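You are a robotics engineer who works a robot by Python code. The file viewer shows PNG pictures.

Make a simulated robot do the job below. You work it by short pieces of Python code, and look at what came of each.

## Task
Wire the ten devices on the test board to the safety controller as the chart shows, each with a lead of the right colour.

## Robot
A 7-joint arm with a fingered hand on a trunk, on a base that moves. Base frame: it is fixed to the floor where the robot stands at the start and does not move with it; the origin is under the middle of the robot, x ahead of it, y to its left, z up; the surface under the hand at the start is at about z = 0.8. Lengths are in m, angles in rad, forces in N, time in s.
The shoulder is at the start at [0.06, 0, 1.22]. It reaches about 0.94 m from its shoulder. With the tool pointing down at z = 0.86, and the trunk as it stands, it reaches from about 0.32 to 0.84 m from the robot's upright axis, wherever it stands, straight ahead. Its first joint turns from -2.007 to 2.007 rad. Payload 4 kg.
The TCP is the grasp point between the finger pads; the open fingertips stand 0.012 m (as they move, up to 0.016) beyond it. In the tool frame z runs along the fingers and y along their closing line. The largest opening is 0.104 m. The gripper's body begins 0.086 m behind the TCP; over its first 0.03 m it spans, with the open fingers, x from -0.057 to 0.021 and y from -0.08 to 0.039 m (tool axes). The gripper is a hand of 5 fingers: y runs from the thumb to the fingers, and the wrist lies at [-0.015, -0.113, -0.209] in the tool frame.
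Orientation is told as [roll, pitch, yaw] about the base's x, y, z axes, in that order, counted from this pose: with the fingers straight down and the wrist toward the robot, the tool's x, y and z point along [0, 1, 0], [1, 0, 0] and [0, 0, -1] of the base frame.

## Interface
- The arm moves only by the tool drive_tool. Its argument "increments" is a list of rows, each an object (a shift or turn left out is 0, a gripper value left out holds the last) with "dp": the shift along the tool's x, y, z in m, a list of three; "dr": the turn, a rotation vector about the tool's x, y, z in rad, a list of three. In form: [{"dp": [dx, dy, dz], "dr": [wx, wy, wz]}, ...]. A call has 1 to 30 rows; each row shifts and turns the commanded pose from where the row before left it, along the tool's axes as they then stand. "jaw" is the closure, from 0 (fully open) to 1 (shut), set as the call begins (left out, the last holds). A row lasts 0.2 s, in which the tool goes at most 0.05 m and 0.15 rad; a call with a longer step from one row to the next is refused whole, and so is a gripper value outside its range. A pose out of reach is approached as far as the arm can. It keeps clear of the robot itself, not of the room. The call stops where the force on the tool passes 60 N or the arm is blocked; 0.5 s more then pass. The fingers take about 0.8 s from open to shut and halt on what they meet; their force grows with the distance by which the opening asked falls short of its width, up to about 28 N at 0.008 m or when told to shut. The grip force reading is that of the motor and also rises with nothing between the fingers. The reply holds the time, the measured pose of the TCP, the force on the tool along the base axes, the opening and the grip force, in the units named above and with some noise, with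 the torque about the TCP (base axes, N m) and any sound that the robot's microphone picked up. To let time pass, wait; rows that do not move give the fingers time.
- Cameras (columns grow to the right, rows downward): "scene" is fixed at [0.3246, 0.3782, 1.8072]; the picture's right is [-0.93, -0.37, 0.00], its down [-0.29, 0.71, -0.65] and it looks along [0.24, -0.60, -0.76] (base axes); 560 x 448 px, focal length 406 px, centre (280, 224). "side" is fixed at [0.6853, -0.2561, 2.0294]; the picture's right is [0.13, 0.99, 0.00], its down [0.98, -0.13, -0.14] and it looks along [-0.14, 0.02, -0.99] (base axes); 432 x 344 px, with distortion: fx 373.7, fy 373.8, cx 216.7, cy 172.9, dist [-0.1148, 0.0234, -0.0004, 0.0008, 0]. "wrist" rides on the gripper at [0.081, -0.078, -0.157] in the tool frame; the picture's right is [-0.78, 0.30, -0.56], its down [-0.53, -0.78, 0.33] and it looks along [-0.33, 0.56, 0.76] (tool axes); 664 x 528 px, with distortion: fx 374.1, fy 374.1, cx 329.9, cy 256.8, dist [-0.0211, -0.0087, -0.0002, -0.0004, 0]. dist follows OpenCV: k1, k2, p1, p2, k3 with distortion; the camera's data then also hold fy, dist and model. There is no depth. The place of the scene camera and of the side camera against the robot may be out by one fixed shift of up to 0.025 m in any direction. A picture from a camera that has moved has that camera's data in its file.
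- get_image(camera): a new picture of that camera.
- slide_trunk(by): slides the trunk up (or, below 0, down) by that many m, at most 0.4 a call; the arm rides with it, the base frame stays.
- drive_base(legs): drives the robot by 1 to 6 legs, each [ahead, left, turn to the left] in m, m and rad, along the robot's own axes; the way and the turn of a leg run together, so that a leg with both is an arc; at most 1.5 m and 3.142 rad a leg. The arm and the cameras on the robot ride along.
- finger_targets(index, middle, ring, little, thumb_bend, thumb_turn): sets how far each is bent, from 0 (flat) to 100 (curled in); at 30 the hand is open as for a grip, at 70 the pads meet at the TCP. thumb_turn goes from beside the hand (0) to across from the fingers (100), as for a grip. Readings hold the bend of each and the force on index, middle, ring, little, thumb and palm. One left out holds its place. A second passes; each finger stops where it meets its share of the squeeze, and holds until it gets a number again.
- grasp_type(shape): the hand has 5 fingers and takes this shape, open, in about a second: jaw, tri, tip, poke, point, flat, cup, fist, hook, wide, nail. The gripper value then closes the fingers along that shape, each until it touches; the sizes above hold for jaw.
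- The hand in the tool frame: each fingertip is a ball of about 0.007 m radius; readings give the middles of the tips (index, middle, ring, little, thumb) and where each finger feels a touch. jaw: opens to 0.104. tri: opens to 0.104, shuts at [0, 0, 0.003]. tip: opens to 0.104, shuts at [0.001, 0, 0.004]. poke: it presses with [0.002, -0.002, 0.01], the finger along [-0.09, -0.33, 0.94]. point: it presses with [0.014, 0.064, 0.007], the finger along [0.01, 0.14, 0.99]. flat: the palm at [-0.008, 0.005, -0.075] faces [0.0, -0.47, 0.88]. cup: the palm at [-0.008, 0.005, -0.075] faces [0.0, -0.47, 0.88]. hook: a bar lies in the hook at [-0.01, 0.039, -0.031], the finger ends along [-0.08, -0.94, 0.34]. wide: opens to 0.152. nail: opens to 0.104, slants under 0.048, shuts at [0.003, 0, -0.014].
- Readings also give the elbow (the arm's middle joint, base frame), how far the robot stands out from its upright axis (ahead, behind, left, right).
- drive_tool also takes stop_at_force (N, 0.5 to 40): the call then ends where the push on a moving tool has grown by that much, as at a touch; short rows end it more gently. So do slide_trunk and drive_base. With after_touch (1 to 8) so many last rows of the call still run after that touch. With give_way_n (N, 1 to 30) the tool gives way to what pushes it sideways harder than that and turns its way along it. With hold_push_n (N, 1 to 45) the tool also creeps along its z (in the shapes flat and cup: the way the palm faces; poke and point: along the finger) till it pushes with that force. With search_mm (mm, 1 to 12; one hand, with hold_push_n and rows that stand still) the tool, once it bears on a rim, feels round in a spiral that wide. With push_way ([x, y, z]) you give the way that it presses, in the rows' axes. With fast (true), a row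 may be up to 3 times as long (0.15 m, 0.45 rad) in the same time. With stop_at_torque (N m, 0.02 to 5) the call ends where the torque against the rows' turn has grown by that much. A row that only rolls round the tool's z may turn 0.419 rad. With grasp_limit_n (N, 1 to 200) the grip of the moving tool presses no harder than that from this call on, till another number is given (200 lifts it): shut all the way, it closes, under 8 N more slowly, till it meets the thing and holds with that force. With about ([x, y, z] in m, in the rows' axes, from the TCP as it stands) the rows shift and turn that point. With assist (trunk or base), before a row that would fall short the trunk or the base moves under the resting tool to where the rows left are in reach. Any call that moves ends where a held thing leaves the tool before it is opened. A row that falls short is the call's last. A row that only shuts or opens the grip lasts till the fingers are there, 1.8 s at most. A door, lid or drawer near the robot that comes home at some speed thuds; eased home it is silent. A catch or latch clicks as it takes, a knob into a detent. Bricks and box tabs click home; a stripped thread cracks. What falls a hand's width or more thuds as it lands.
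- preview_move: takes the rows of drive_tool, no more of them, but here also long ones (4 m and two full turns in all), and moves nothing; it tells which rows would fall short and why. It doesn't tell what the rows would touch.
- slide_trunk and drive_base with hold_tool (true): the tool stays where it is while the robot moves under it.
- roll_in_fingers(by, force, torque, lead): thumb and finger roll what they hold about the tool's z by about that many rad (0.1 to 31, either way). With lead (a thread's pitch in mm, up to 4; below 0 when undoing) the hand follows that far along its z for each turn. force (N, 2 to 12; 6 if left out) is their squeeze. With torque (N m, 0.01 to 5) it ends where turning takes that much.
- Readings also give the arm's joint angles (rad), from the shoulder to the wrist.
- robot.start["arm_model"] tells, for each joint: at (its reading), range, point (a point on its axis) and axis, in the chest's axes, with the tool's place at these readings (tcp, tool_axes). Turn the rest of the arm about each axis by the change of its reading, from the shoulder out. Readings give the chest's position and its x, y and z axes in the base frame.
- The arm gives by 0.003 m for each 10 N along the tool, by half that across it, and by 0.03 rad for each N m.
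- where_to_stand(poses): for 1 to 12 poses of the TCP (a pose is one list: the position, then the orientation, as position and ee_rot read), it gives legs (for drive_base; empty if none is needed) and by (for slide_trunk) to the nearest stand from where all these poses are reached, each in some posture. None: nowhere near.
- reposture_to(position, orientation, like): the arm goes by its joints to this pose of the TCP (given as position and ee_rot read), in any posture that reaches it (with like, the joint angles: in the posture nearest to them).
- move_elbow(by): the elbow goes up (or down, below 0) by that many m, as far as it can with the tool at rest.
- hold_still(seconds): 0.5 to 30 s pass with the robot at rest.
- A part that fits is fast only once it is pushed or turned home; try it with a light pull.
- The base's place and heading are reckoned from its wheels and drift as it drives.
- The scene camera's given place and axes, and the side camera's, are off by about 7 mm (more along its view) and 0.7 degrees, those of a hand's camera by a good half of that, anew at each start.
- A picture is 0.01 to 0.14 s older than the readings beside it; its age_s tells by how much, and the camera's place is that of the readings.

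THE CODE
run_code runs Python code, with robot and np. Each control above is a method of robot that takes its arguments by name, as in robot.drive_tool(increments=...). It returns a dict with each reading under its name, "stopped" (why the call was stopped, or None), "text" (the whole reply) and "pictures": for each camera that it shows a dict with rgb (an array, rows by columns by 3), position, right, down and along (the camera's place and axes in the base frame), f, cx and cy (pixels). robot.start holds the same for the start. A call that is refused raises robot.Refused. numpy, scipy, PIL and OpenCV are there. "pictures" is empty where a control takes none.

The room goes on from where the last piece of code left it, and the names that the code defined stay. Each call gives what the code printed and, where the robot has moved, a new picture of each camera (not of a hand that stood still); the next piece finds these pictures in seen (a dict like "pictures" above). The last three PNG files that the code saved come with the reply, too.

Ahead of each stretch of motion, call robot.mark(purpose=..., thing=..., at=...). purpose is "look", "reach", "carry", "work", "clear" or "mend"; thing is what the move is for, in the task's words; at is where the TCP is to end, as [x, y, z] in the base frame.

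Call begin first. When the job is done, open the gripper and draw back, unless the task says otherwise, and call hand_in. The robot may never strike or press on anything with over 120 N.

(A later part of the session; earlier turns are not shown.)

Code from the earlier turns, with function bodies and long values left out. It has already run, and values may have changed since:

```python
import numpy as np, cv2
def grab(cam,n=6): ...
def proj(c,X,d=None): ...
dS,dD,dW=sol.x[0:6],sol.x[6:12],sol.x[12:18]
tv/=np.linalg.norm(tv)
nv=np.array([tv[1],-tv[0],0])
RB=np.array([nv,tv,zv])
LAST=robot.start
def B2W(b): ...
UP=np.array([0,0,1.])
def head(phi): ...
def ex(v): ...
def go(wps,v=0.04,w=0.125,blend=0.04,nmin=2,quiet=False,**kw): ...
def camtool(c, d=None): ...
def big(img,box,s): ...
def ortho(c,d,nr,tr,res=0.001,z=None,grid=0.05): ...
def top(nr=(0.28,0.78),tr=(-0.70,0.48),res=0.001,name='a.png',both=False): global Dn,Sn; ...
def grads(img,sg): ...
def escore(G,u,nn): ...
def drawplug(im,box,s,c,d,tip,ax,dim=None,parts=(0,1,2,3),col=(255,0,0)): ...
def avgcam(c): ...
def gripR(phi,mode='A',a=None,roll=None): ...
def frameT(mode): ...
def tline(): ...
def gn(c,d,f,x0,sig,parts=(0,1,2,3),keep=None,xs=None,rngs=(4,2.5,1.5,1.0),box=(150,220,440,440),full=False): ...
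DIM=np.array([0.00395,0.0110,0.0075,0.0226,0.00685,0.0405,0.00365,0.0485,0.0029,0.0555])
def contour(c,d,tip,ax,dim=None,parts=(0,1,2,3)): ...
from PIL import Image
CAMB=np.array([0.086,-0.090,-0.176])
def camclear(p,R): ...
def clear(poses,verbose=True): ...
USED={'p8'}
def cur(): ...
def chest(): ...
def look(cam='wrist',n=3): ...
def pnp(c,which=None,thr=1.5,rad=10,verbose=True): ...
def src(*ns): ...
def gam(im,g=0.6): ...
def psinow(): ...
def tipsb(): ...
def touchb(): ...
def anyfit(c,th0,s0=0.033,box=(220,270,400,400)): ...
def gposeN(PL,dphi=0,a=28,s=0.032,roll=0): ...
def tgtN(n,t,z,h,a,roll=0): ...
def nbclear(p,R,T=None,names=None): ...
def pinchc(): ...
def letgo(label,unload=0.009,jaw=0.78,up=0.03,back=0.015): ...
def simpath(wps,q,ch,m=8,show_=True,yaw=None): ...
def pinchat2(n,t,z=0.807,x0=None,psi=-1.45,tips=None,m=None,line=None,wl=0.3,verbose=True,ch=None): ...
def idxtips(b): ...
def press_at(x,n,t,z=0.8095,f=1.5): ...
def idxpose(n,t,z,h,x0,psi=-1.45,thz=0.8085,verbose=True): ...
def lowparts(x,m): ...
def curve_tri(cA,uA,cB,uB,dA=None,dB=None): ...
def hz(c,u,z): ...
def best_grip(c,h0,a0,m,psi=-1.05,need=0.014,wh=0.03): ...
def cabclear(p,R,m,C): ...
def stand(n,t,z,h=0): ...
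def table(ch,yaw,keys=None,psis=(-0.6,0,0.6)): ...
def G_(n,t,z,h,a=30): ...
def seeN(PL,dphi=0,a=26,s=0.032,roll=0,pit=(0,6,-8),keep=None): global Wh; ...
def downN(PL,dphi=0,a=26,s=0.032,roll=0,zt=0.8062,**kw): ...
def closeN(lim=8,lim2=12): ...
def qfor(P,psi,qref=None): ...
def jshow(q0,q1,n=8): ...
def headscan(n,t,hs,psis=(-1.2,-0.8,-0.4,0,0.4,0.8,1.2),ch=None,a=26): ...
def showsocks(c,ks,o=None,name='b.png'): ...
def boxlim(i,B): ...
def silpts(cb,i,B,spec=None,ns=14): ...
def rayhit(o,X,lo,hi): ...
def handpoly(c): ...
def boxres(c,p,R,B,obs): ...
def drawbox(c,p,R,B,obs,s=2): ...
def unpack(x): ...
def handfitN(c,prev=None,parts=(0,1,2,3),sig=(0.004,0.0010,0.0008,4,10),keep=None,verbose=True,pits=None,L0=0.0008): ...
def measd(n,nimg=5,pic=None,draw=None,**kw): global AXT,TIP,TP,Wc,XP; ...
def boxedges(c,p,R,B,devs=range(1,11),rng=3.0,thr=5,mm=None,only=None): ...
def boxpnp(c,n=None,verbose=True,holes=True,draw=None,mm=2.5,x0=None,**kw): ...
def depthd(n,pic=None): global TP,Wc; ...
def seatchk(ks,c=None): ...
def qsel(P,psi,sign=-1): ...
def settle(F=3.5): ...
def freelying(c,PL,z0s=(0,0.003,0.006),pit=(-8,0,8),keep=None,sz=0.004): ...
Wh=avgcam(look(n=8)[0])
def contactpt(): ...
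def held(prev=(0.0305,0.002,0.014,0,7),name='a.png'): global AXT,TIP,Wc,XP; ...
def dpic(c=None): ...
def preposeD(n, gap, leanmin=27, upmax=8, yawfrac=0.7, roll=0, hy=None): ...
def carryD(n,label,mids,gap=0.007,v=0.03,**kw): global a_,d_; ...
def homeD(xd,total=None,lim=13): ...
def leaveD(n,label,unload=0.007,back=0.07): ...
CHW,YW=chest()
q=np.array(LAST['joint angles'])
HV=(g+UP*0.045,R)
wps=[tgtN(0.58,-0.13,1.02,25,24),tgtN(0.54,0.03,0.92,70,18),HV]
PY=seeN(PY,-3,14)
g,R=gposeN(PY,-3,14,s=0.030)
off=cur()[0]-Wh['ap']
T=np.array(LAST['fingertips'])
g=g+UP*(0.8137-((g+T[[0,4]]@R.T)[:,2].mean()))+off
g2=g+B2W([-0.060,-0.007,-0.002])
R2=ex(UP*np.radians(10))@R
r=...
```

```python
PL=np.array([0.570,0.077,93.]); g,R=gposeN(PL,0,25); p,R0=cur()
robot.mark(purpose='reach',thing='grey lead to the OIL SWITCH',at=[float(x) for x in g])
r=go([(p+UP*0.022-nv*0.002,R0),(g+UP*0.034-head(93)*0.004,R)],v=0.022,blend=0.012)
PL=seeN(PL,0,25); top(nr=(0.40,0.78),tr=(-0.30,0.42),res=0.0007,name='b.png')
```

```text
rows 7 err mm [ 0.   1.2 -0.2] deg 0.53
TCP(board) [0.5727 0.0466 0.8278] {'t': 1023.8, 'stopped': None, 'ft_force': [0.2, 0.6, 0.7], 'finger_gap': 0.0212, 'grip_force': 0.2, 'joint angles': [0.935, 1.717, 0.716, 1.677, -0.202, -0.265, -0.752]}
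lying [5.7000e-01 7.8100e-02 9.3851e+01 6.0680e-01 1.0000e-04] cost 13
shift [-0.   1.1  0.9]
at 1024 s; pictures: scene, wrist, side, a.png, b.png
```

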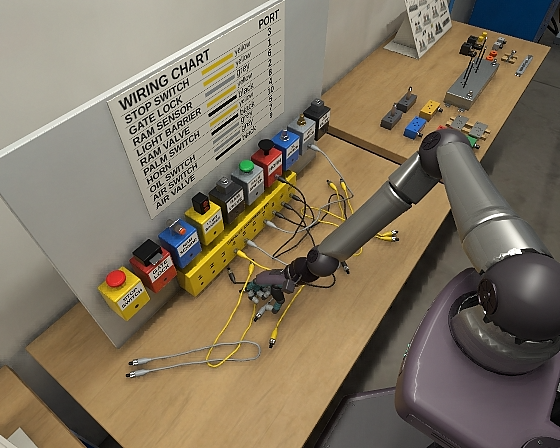

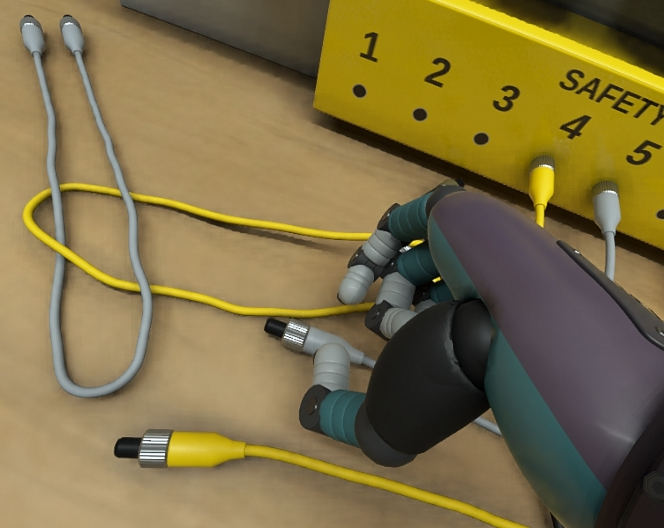

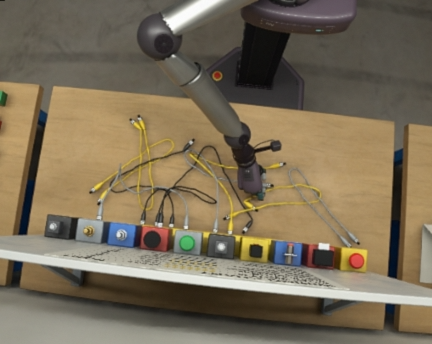

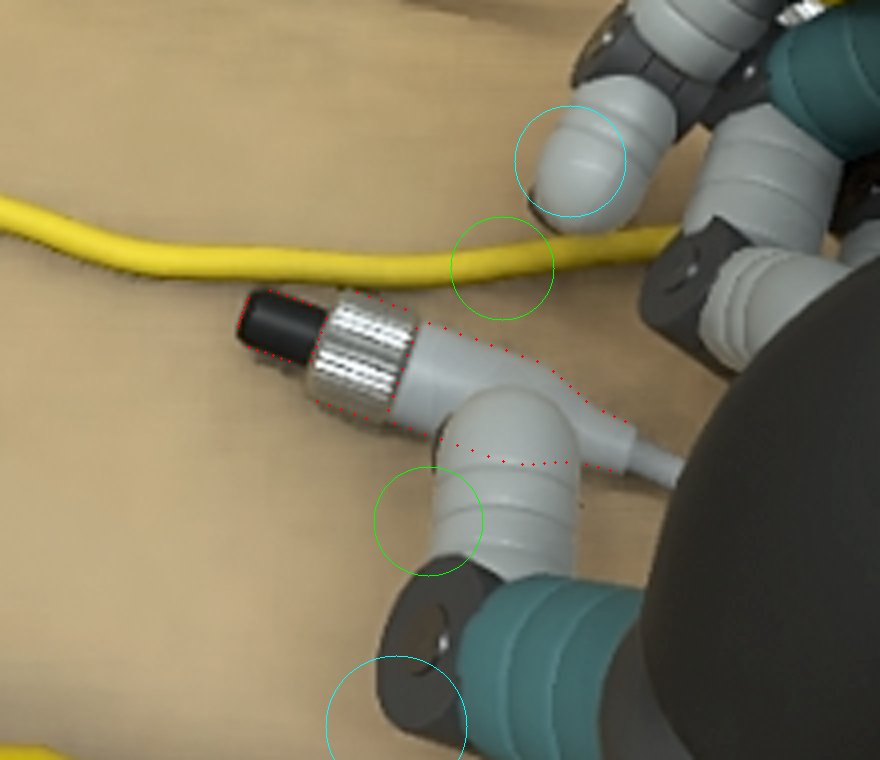

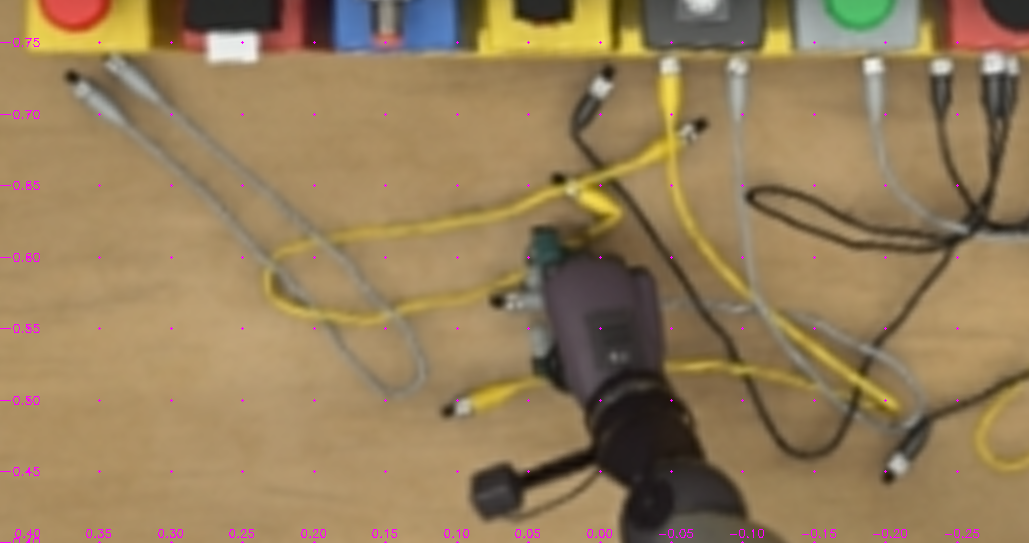

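```python
g,R=gposeN(PL,2,24,s=0.032); off=cur()[0]-Wh['ap']; T=np.array(LAST['fingertips']); g=g+UP*(0.8068-((g+T[[0,4]]@R.T)[:,2].mean()))+off
lf=np.cross(UP,head(PL[2]))
r=go([(g+UP*0.016,R),(g+UP*0.0075+lf*0.001,R),(g+UP*0.0055+lf*0.012,R),(g+lf*0.0135,R)],v=0.007,blend=0.002)
print('F',r['ft_force'],r['finger forces'],'touch',touchb(),'tips',tipsb()[[0,4]].tolist(),contactpt()); settle()
Wn=avgcam(look(n=2)[0]); Image.fromarray(gam(big(Wn['rgb'],(240,240,440,440),4),0.8)).save('a.png')
```

```text
rows 9 err mm [ 1.4 -1.7  1.3] deg 0.62
TCP(board) [0.5607 0.0481 0.7939] {'t': 1025.9, 'stopped': None, 'ft_force': [0.7, -0.3, 3.4], 'finger_gap': 0.0218, 'grip_force': 0.0, 'joint angles': [0.955, 1.812, 0.703, 1.618, -0.293, -0.257, -0.787]}
F [0.7, -0.3, 3.4] [0.1, 0.1, 0.0, 0.0, 1.9, 0.1] touch [None, None, None, None, [0.5407, 0.0415, 0.7993]] tips [[0.5794, 0.0459, 0.807], [0.542, 0.042, 0.8079]] [0.559 0.047 0.806]
  lower: F [-0.3, -0.1, 6.4] [1.7, 0.5, 0.0, 0.0, 2.3, 0.1] [0.8063 0.8082]
at 1027 s; pictures: scene, wrist, side, a.png
```

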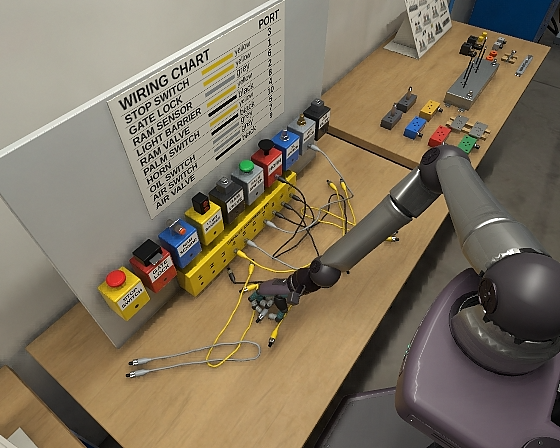

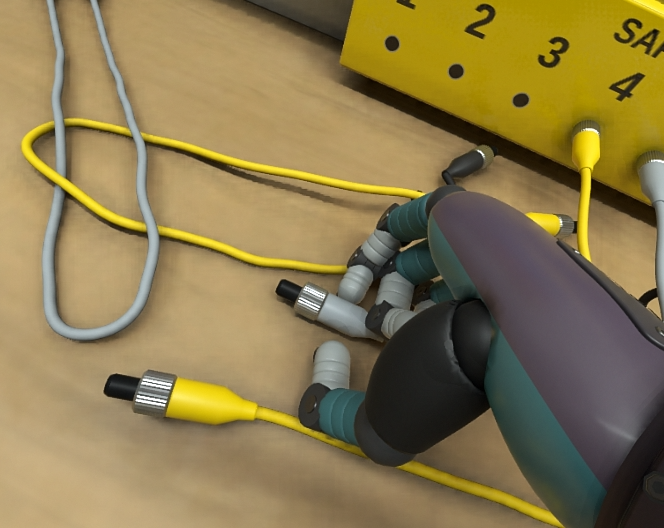

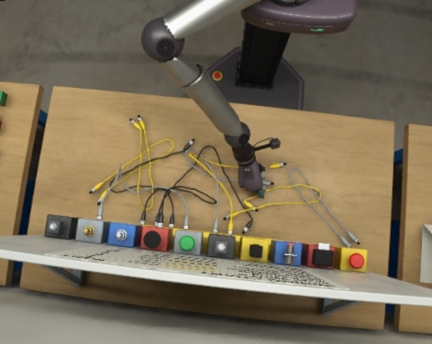

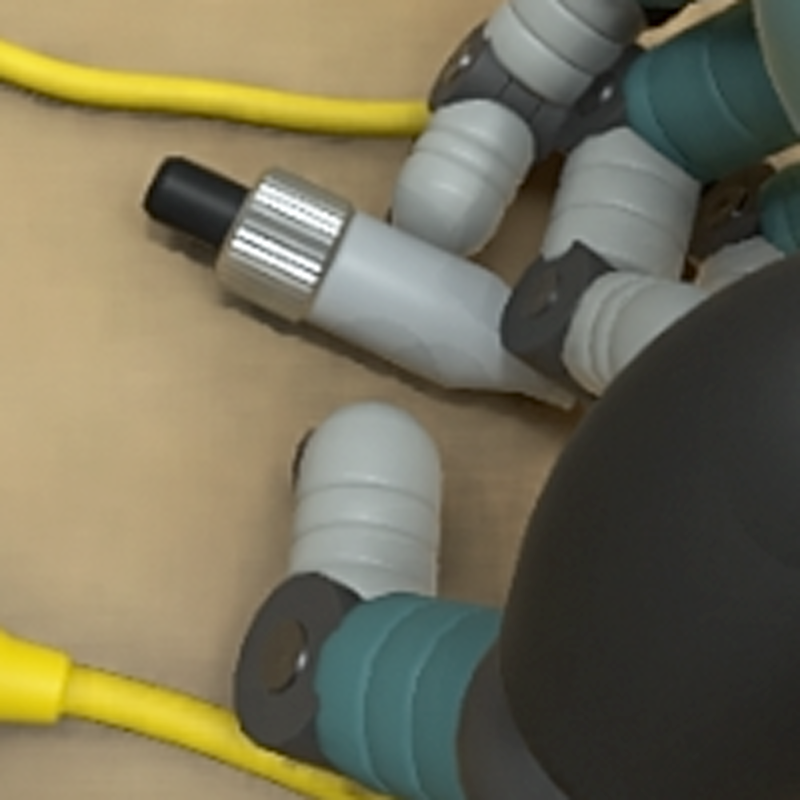

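```python
r=closeN(); held((0.0305,0.002,0.014,-4,7)); print('delta pic %.1f'%dpic())
```

```text
shut 8.0 0.0115 [4.9, 0.0, 0.0, 0.0, 4.9, 0.0] [2.9, -0.3, 5.0] [0.8072 0.8081]
lift None 5.5 0.0094 [6.2, 0.0, 0.0, 0.1, 6.3, 0.0] [0.8168 0.8189]
   idx [ -4.6 -11.4  12.5] thb [-6.5 13.5 14.5] touch [-4.8 -6.9 12.4] [-5.9  8.3 15.3]
hand: s,L,U,yaw,pitch [33.2  1.8 15.6  0.8  8.2] sd [0.1 0.2 0.4 0.3 0.6] spread [0. 0. 0. 0. 0.] 1 finger mid [-5.5  1.  13.5] cost 17
delta by touch 0.8
delta pic 1.0
at 1029 s; pictures: scene, wrist, side, a.png
```

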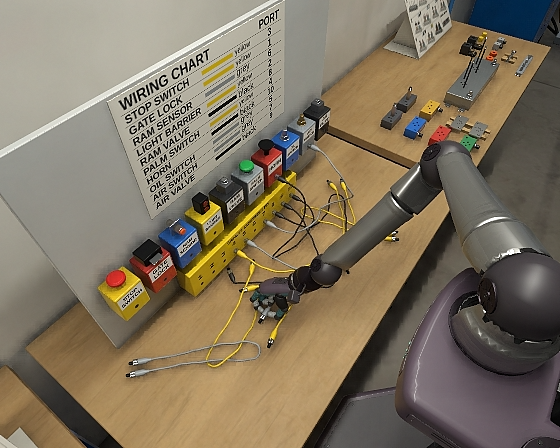

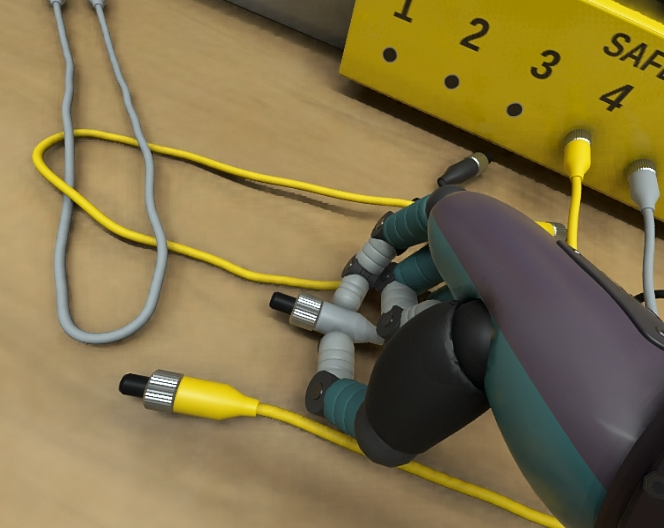

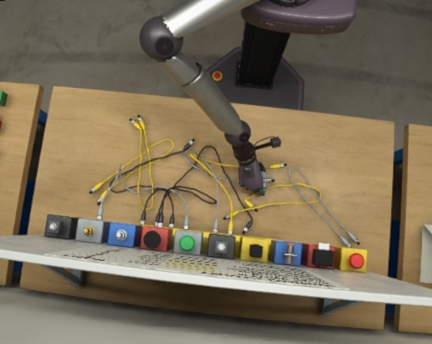

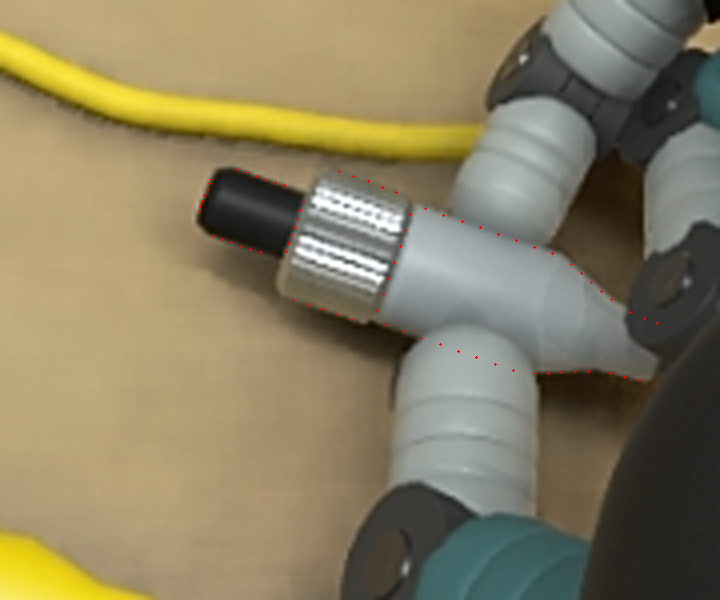

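```python
pp,Rp=preposeD('d8',0.007)
robot.mark(purpose='carry',thing='grey lead to the OIL SWITCH',at=[float(x) for x in pp])
wps=[tgtN(0.555,0.035,0.85,90,25),tgtN(0.53,-0.06,0.95,55,26),tgtN(0.52,-0.20,1.0,20,27),tgtN(0.56,-0.31,1.01,3,27)]
simpath(wps+[(pp,Rp)],np.array(LAST['joint angles']),chest()[0])
r=go(wps,v=0.03); tline(); top(both=True)
```

```text
0 [0.556 0.039 0.836] [ 0.98  1.7   0.7   1.76 -0.2  -0.35 -0.74] margin 0.89 step 0.01 E [ 0.32 -0.27  1.27] W [ 0.44 -0.06  1.02] arm/board 0.241 hand 0.027 chest 0.135
1 [ 0.533 -0.057  0.936] [ 1.21  1.49  0.77  2.13  0.09 -0.81 -0.58] margin 0.53 step 0.06 E [ 0.25 -0.31  1.35] W [ 0.38 -0.08  1.12] arm/board 0.263 hand 0.067 chest 0.092
2 [ 0.525 -0.199  0.986] [ 1.38  1.37  0.88  2.14  0.41 -1.03 -0.41] margin 0.50 step 0.05 E [ 0.19 -0.32  1.39] W [ 0.38 -0.13  1.17] arm/board 0.318 hand 0.159 chest 0.088
3 [ 0.565 -0.311  0.996] [ 1.34  1.35  0.93  1.85  0.67 -1.   -0.45] margin 0.55 step 0.04 E [ 0.2  -0.31  1.39] W [ 0.45 -0.2   1.18] arm/board 0.255 hand 0.178 chest 0.106
4 [ 0.703 -0.335  0.971] [ 1.01  1.51  0.96  1.3   0.88 -0.97 -0.64] margin 0.65 step 0.08 E [ 0.31 -0.28  1.34] W [ 0.6  -0.22  1.15] arm/board 0.107 hand 0.042 chest 0.164
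rows 17 err mm [ 1.6 -1.2  0. ] deg 0.2
TCP(board) [ 0.5664 -0.3119  0.9962] {'t': 1033.6, 'stopped': None, 'ft_force': [-0.5, 0.1, -0.9], 'finger_gap': 0.0094, 'grip_force': 5.6, 'joint angles': [1.335, 1.351, 0.929, 1.84, 0.679, -1.002, -0.457]}
   idx [ -4.8 -10.2  12.6] thb [-6.  13.8 13.9] touch [-5.2 -5.6 11.7] [-5.4  8.7 10.7]
at 1034 s; pictures: scene, wrist, side, a.png
```

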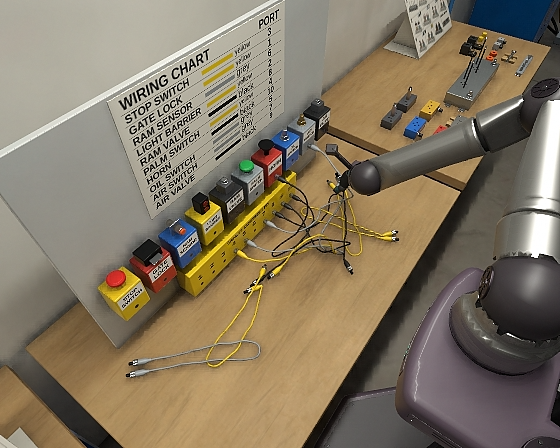

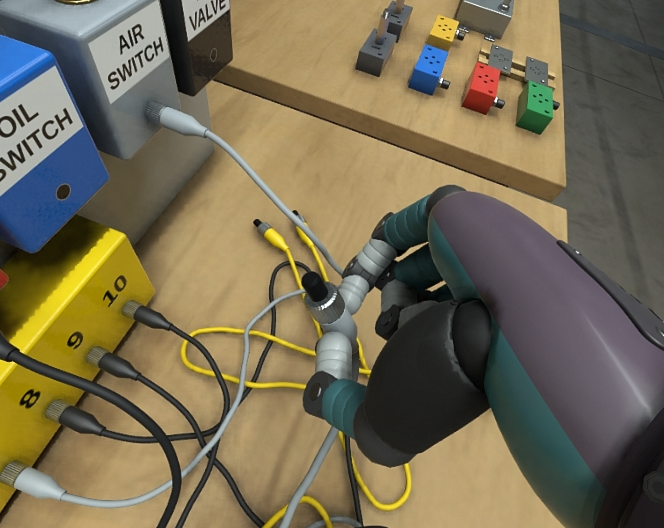

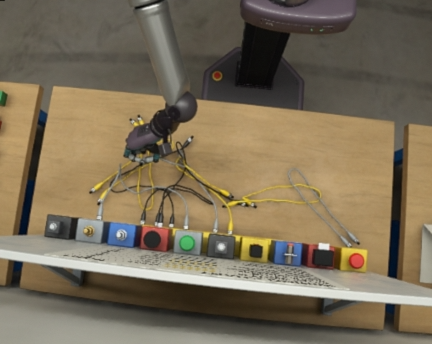

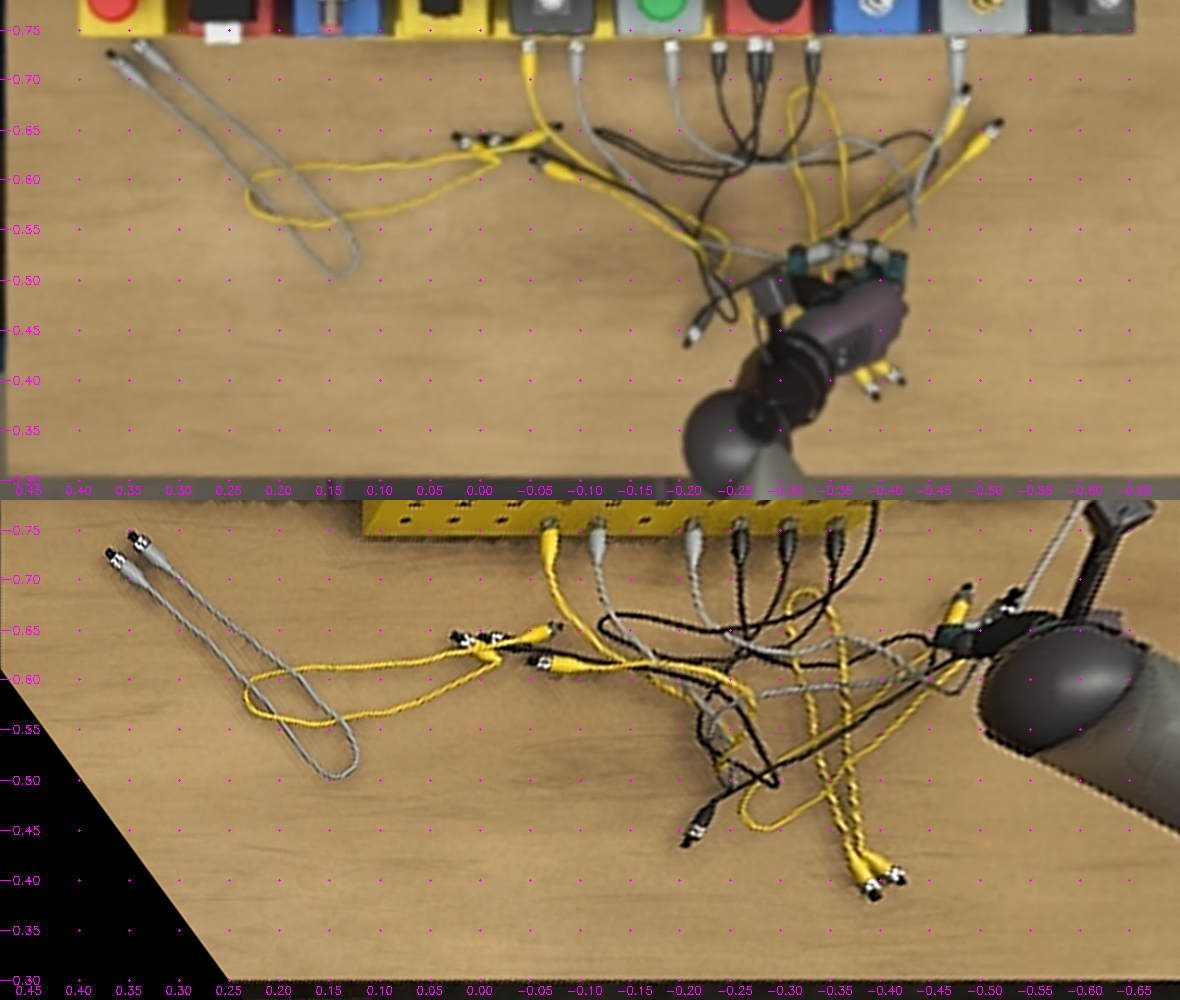

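```python
S_=grab('scene',12); Image.fromarray(gam(big(S_['rgb'],(230,170,400,310),7),0.8)).save('a.png')
D_=grab('side',12); Image.fromarray(gam(big(D_['rgb'],(120,130,270,240),8),0.8)).save('b.png')
Wc=avgcam(look(n=4)[0]); x=anyfit(Wc,(-60,-80,-100,60)); Image.fromarray(gam(big(Wc['rgb'],(150,230,450,528),3),0.8)).save('c.png')
print(LAST['ft_force'])
```

```text
theta,yaw,s,y,up [-61.1 -15.9  63.3  -2.   -0.5] cost 60
theta,yaw,s,y,up [-59.4  -7.3  46.8  -1.5   0.7] cost 64
theta,yaw,s,y,up [52.9 -3.5 32.1  0.5  0.1] cost 65
[-0.5, 0.1, -0.9]
at 1034 s; pictures: b.png, a.png, c.png
```

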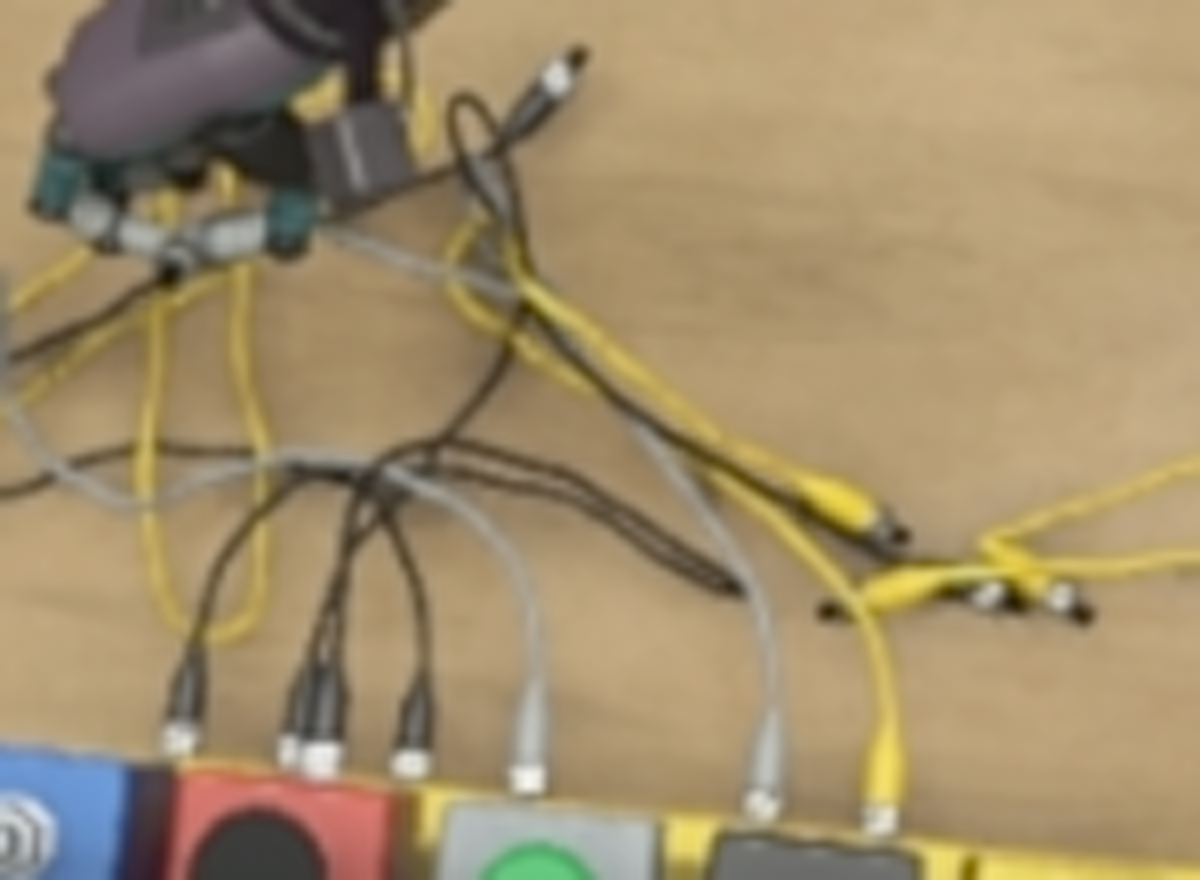

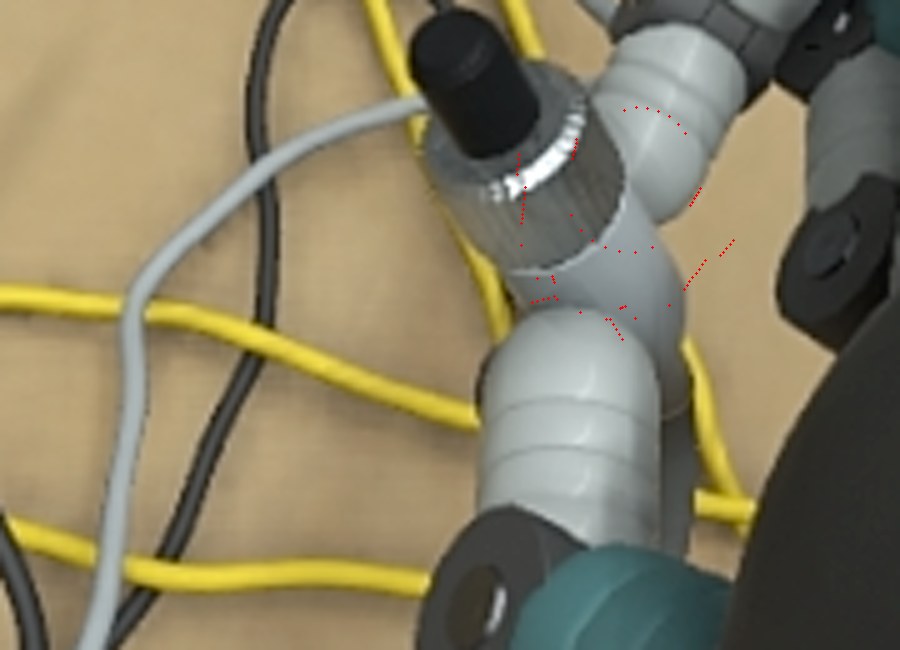

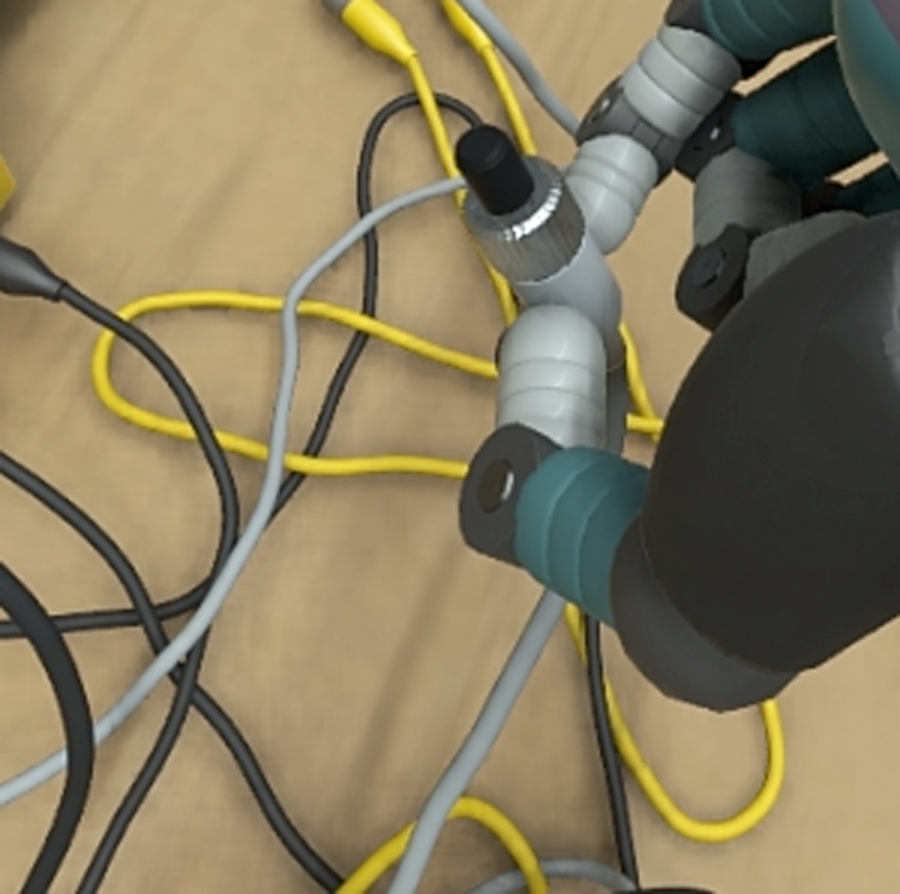

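```python
Image.fromarray(gam(big(S_['rgb'],(235,190,385,300),8),0.75)).save('a.png')
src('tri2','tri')
```

```text
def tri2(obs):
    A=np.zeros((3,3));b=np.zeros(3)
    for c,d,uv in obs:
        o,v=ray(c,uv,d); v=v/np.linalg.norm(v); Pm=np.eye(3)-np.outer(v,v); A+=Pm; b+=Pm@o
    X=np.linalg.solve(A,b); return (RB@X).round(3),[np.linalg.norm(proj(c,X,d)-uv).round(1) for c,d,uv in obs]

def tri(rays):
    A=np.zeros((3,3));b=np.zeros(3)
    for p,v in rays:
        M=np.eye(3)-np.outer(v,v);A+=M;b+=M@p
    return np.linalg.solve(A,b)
at 1034 s; pictures: a.png
```

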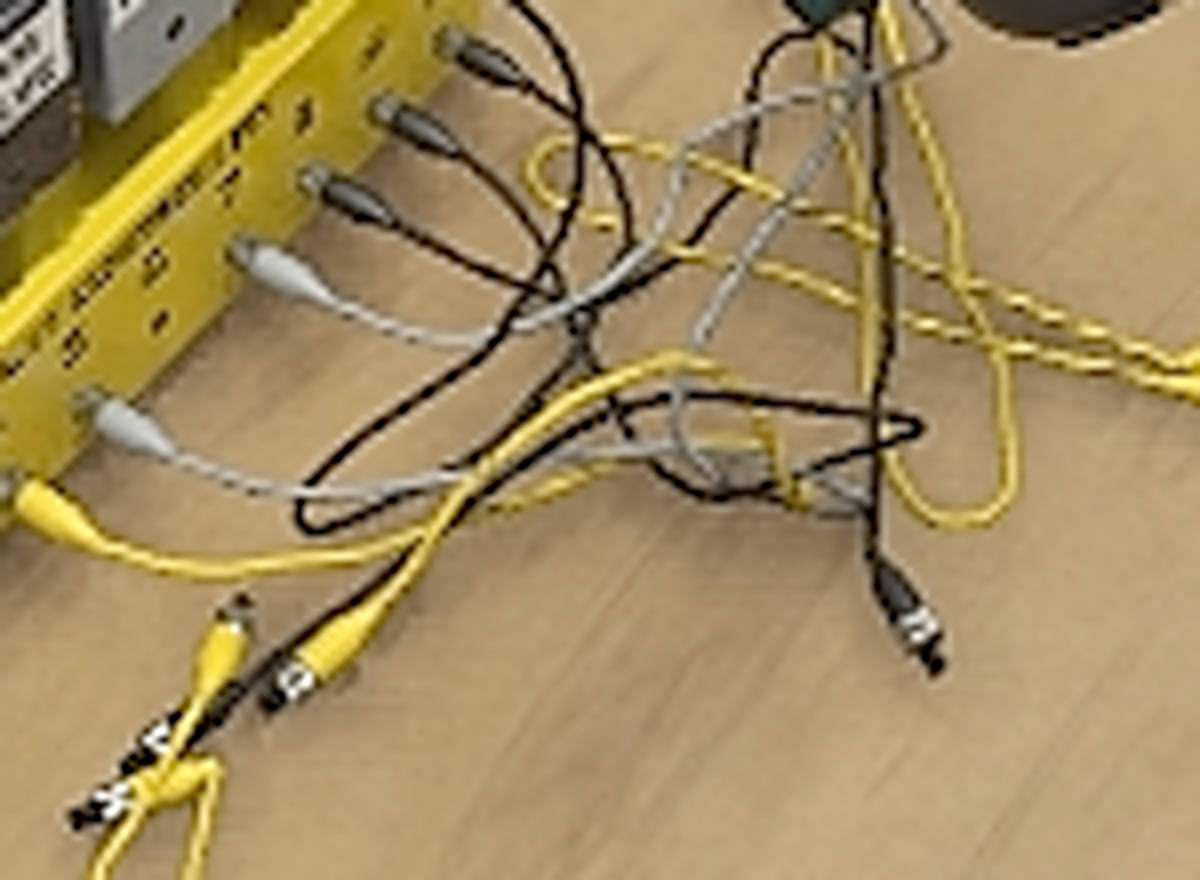

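```python
def tiltfit(c,ths=(20,35,50,65,80),s0=0.033,ys=(0,),name='a.png'):
    Mm=np.array(frameT('A')); m=(np.array(c['tips'])[[0,4]]@Mm.T).mean(0); ct=camtool(c); ut=proj(ct,c['tips'][4],dW)
    kp_=lambda u:(np.linalg.norm(u-ut,axis=1)>20)&(u[:,0]<372)&~((u[:,0]>ut[0]-20)&(u[:,1]>ut[1]))
    def f(x):
        th,ya=np.radians(x[0]),np.radians(x[1]); ax=np.array([np.cos(th)*np.cos(ya),np.sin(ya),np.sin(th)*np.cos(ya)]); up=np.array([-np.sin(th),0,np.cos(th)])
        return Mm.T@(m+ax*x[2]+np.array([0,x[3]+0.0008,0])+up*x[4]),Mm.T@ax,DIM
    G=grads(c['rgb'],1.2); cand=[]
    for th in np.arange(min(ths),max(ths)+1,3):
        for ya in (-10,-5,0,5,10):
            for s in (s0-0.004,s0-0.002,s0,s0+0.002,s0+0.004):
                x=np.array([th,ya,s,0,0]); u,nn,l=contour(ct,dW,*f(x),(0,1,2)); cand.append(((escore(G,u,nn)*kp_(u)).mean(),tuple(x)))
    cand.sort(reverse=True); out=[]
    for sc,xs in cand[:8]:
        x,sd,cost,st=gn(ct,dW,f,np.array([xs[0],0,s0,0,0]),[20,6,0.004,0.001,0.0012],keep=kp_,xs=np.array(xs),full=True,rngs=(2.5,1.5,1.0),parts=(0,1,2),box=(220,230,400,400)); out.append((cost+1.5*(50-sum(v[1] for v in st.values())),x))
    out.sort(key=lambda o:o[0])
    for cst,x in out[:2]: print('pitch,yaw,s,L,up',(x*[1,1,1e3,1e3,1e3]).round(1),'cost %.0f'%cst)
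    x=out[0][1]; box=(240,240,400,390); im=gam(big(c['rgb'],box,5),0.8); drawplug(im,box,5,ct,dW,*f(x)[:2]); Image.fromarray(im).save(name); return x,f(x)[0],f(x)[1]
xt,tp_,ax_=tiltfit(Wc,name='b.png')
def pinchpose(n,t,z,h,a,roll=0): R=gripR(h,'A',a,roll); return B2W((n,t,z))-R@pinchc(),R
S1=pinchpose(0.695,-0.3335,0.935,-2,33,-8); print(RB@(S1[0]+S1[1]@CAMB),nbclear(*S1),clear([S1],False),RB@(S1[0]+S1[1]@tp_))
robot.mark(purpose='mend',thing='grey plug tipped up by its cable: level it',at=[float(x) for x in S1[0]])
r=go([pinchpose(0.62,-0.335,0.975,0,31,-4),S1],v=0.018); tline()
Wc=avgcam(look(n=4)[0]); xt,tp_,ax_=tiltfit(Wc); p_,R_,o=pnp(Wc,['d8','d10'],rad=5); print(RB@(p_+R_@tp_),RB@(p_+R_@pinchc()))
```

```text
pitch,yaw,s,L,up [62.9 -4.3 35.3 -0.   0.4] cost 15
pitch,yaw,s,L,up [62.9 -4.4 35.3 -0.   0.4] cost 16
[ 0.6806 -0.2204  1.1022] (35.5, 'thenar') 0.04581881756339257 [ 0.7108 -0.3315  0.9665]
rows 11 err mm [-0.5  2.5 -0.1] deg 0.25
TCP(board) [ 0.6997 -0.3348  0.922 ] {'t': 1036.3, 'stopped': None, 'ft_force': [0.7, -0.1, -1.2], 'finger_gap': 0.0096, 'grip_force': 5.3, 'joint angles': [0.988, 1.655, 0.895, 1.283, 0.524, -1.03, -0.368]}
   idx [ -4.1 -12.1  13.2] thb [-7.1 12.6 15.1] touch [-4.7 -7.5 13.5] [-6.2  6.9 11.1]
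pitch,yaw,s,L,up [52.4 -2.8 33.5  0.6  0.5] cost 2
pitch,yaw,s,L,up [52.8 -2.6 33.7  0.6  0.4] cost 2
pnp ['d8', 'd10'] shift mm [ 0.4 -1.1  1. ] mrad [-2.7 -0.1 23.2] max res 0.7
[ 0.7145 -0.3304  0.9635] [ 0.6943 -0.3338  0.9369]
at 1036 s; pictures: scene, wrist, side, b.png, a.png
```

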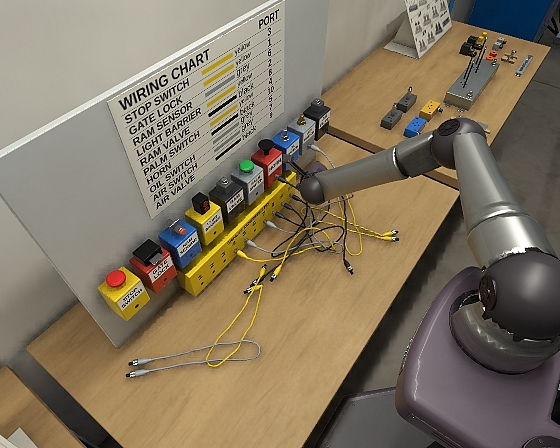

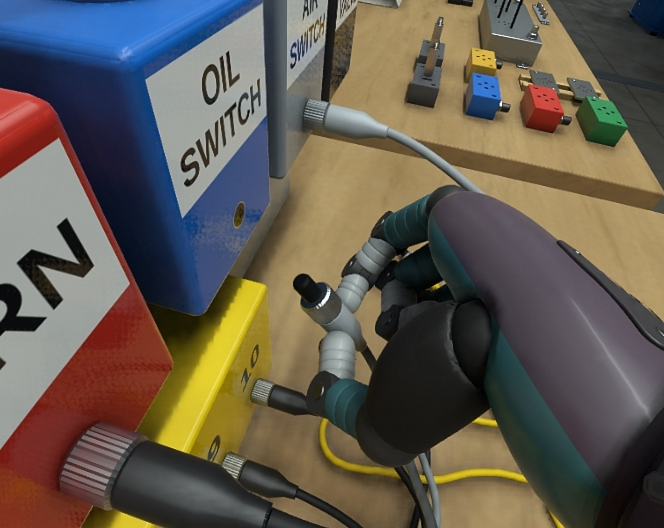

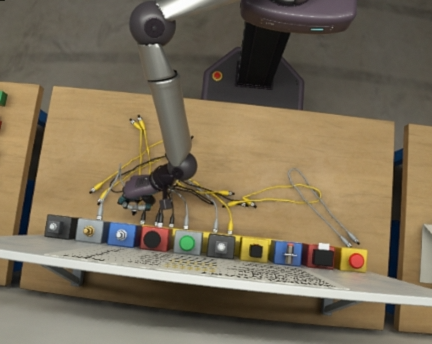

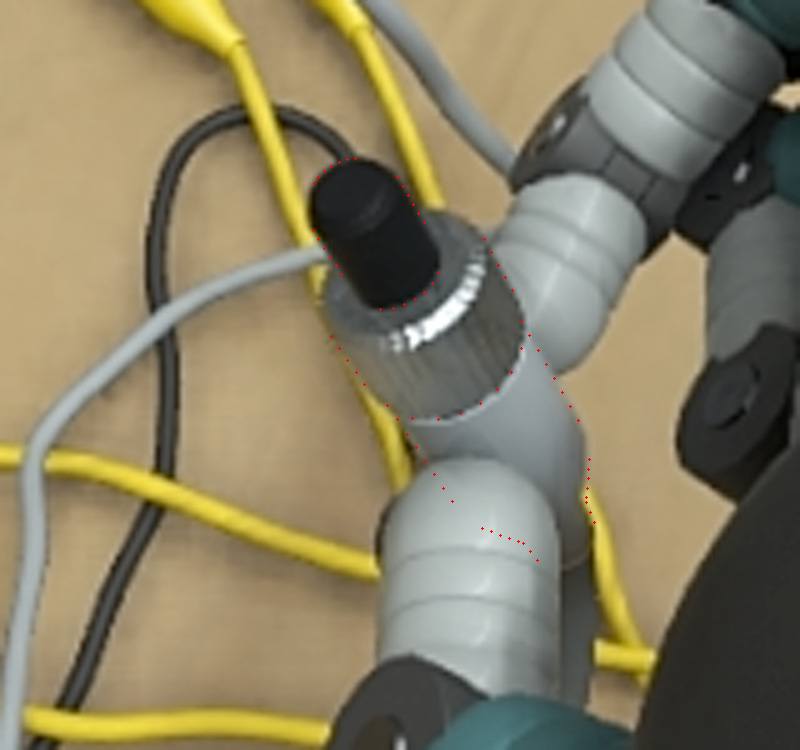

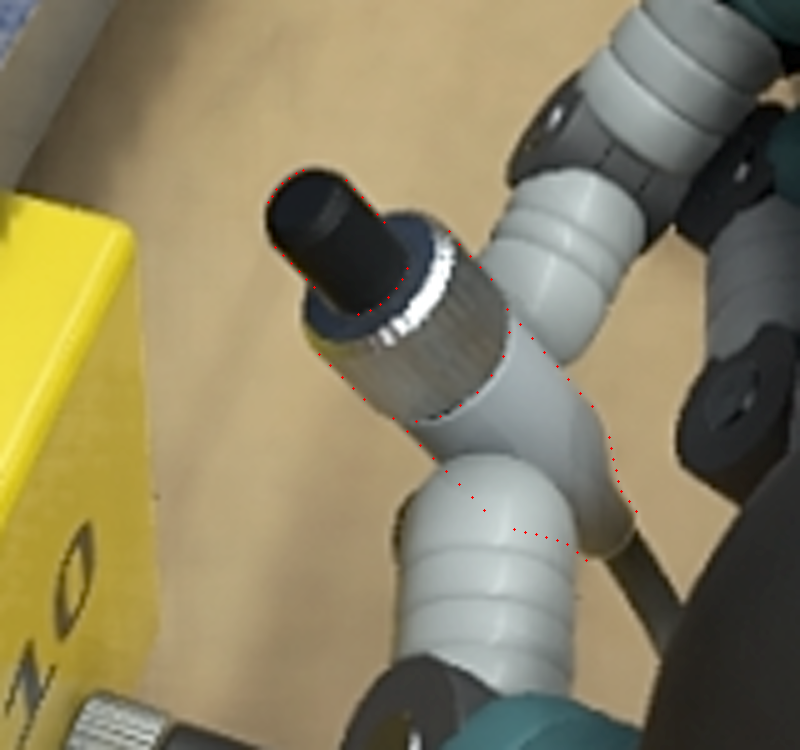

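```python
S_=grab('scene',12); Image.fromarray(gam(big(S_['rgb'],(235,170,385,300),8),0.75)).save('b.png')
top(nr=(0.36,0.78),tr=(-0.56,0.10),res=0.0006,name='c.png')
```

```text
at 1036 s; pictures: b.png, c.png
```

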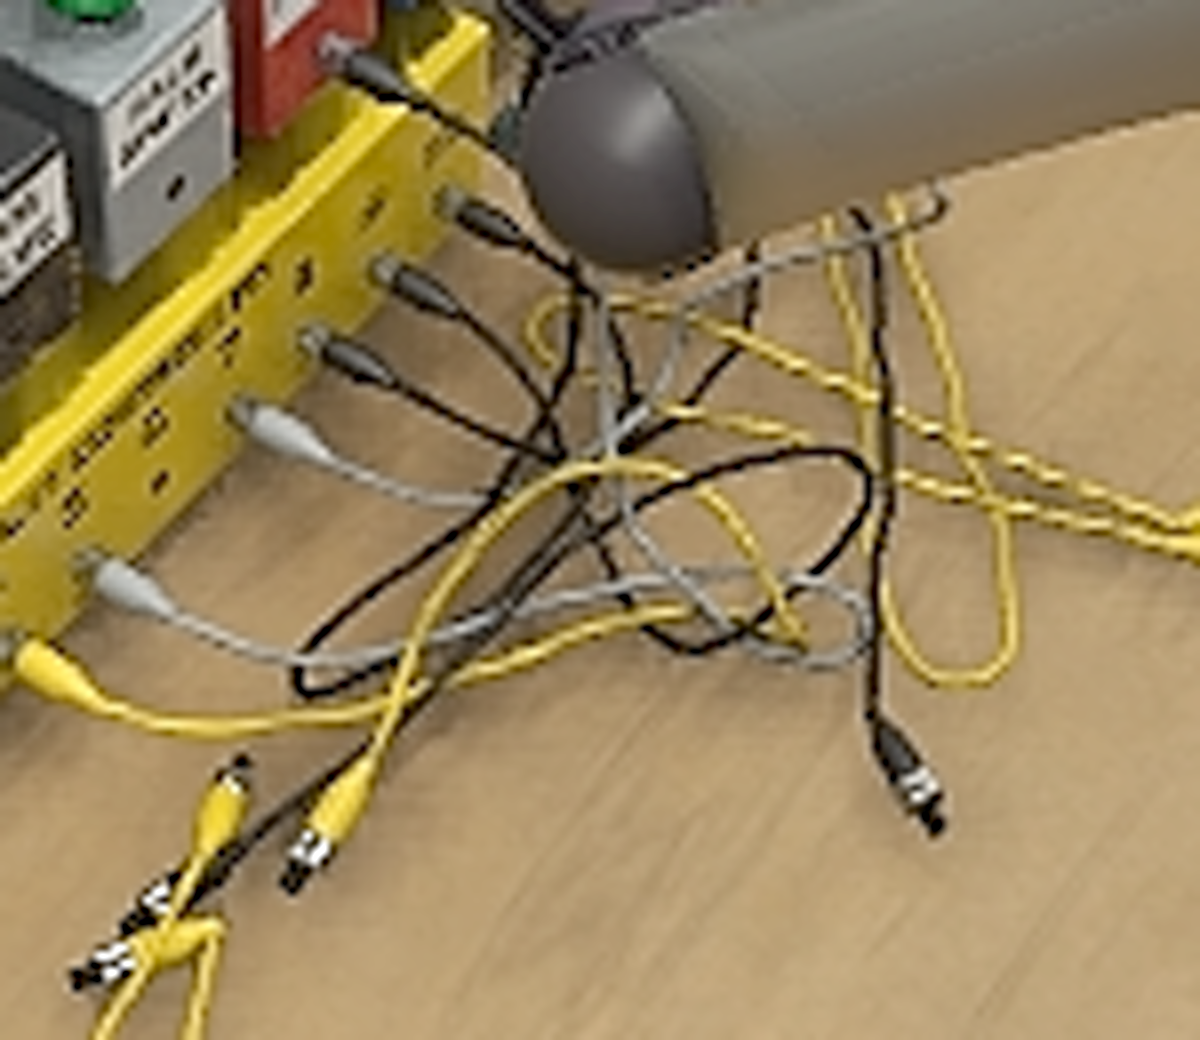

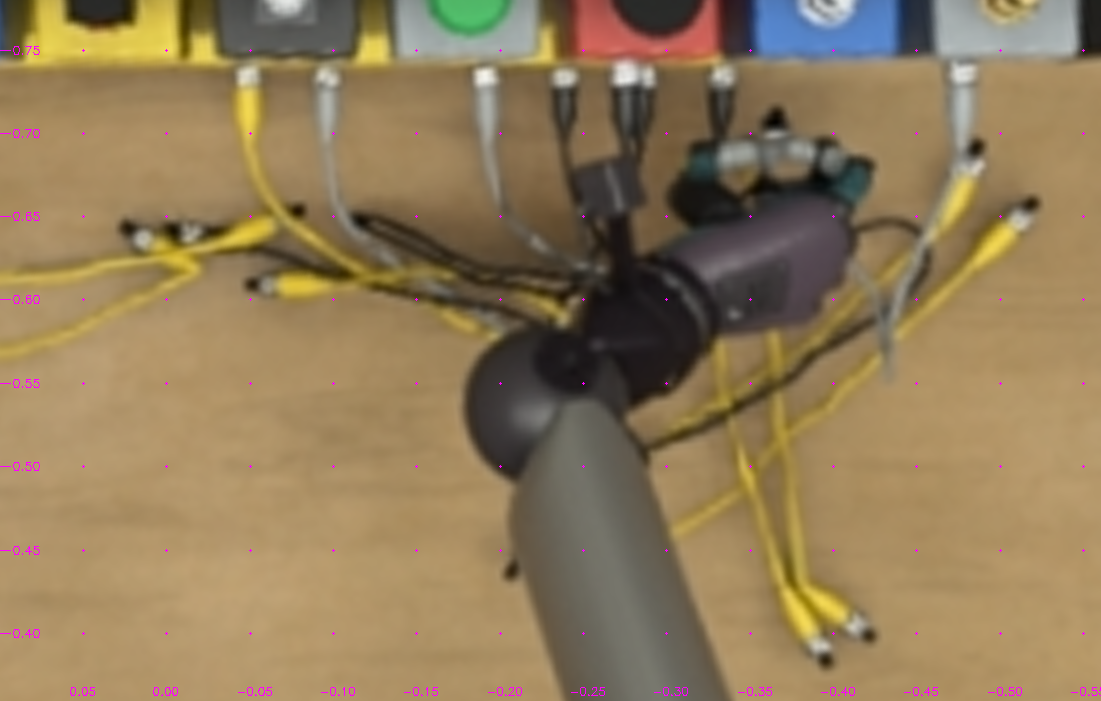

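```python
p_,R_=boxpnp(Wc); off=cur()[0]-p_; print((RB@off*1e3).round(1),RB@(p_+R_@tp_))
def PP(n,z,t=-0.3335): p,R=pinchpose(n,t,z,-2,33,-8); return p+off,R
wps=[PP(0.712,0.932),PP(0.7275,0.9335),PP(0.7272,0.9385),PP(0.7208,0.9447),PP(0.7163,0.953),PP(0.7147,0.9635)]
print([round(camclear(*w),3) for w in wps],min(nbclear(*w) for w in wps))
r=go(wps,v=0.008,blend=0.002); tline(); print(r['finger forces'])
Wc=avgcam(look(n=4)[0]); Image.fromarray(gam(big(Wc['rgb'],(220,240,400,390),5),0.8)).save('a.png')
```

```text
boxpnp n=93 score 71 holes {'d8': [-0.3, -0.1]} shift [ 0.7 -0.3  0.5] mrad [ 1.1 -1.4 -1.3] sd [0.09 0.11 0.12]
[-0.4  0.4 -0.6] [ 0.7148 -0.3301  0.9631]
[np.float64(0.023), np.float64(0.007), np.float64(0.007), np.float64(0.014), np.float64(0.018), np.float64(0.02)] (22.8, 'neck')
rows 11 err mm [-0.  -1.8 -1.5] deg 0.33
TCP(board) [ 0.7197 -0.3373  0.9475] {'t': 1039.1, 'stopped': None, 'ft_force': [-0.6, -0.3, -2.1], 'finger_gap': 0.0068, 'grip_force': 5.1, 'joint angles': [0.962, 1.611, 0.925, 1.26, 0.586, -1.031, -0.422]}
   idx [ -4.7 -11.   11.8] thb [-6.8 11.9 14.9] touch [-1.9 -6.9 11. ] [-6.5  8.5 13.5]
[4.7, 0.0, 0.0, 0.0, 5.2, 0.0]
at 1039 s; pictures: scene, wrist, side, a.png
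```

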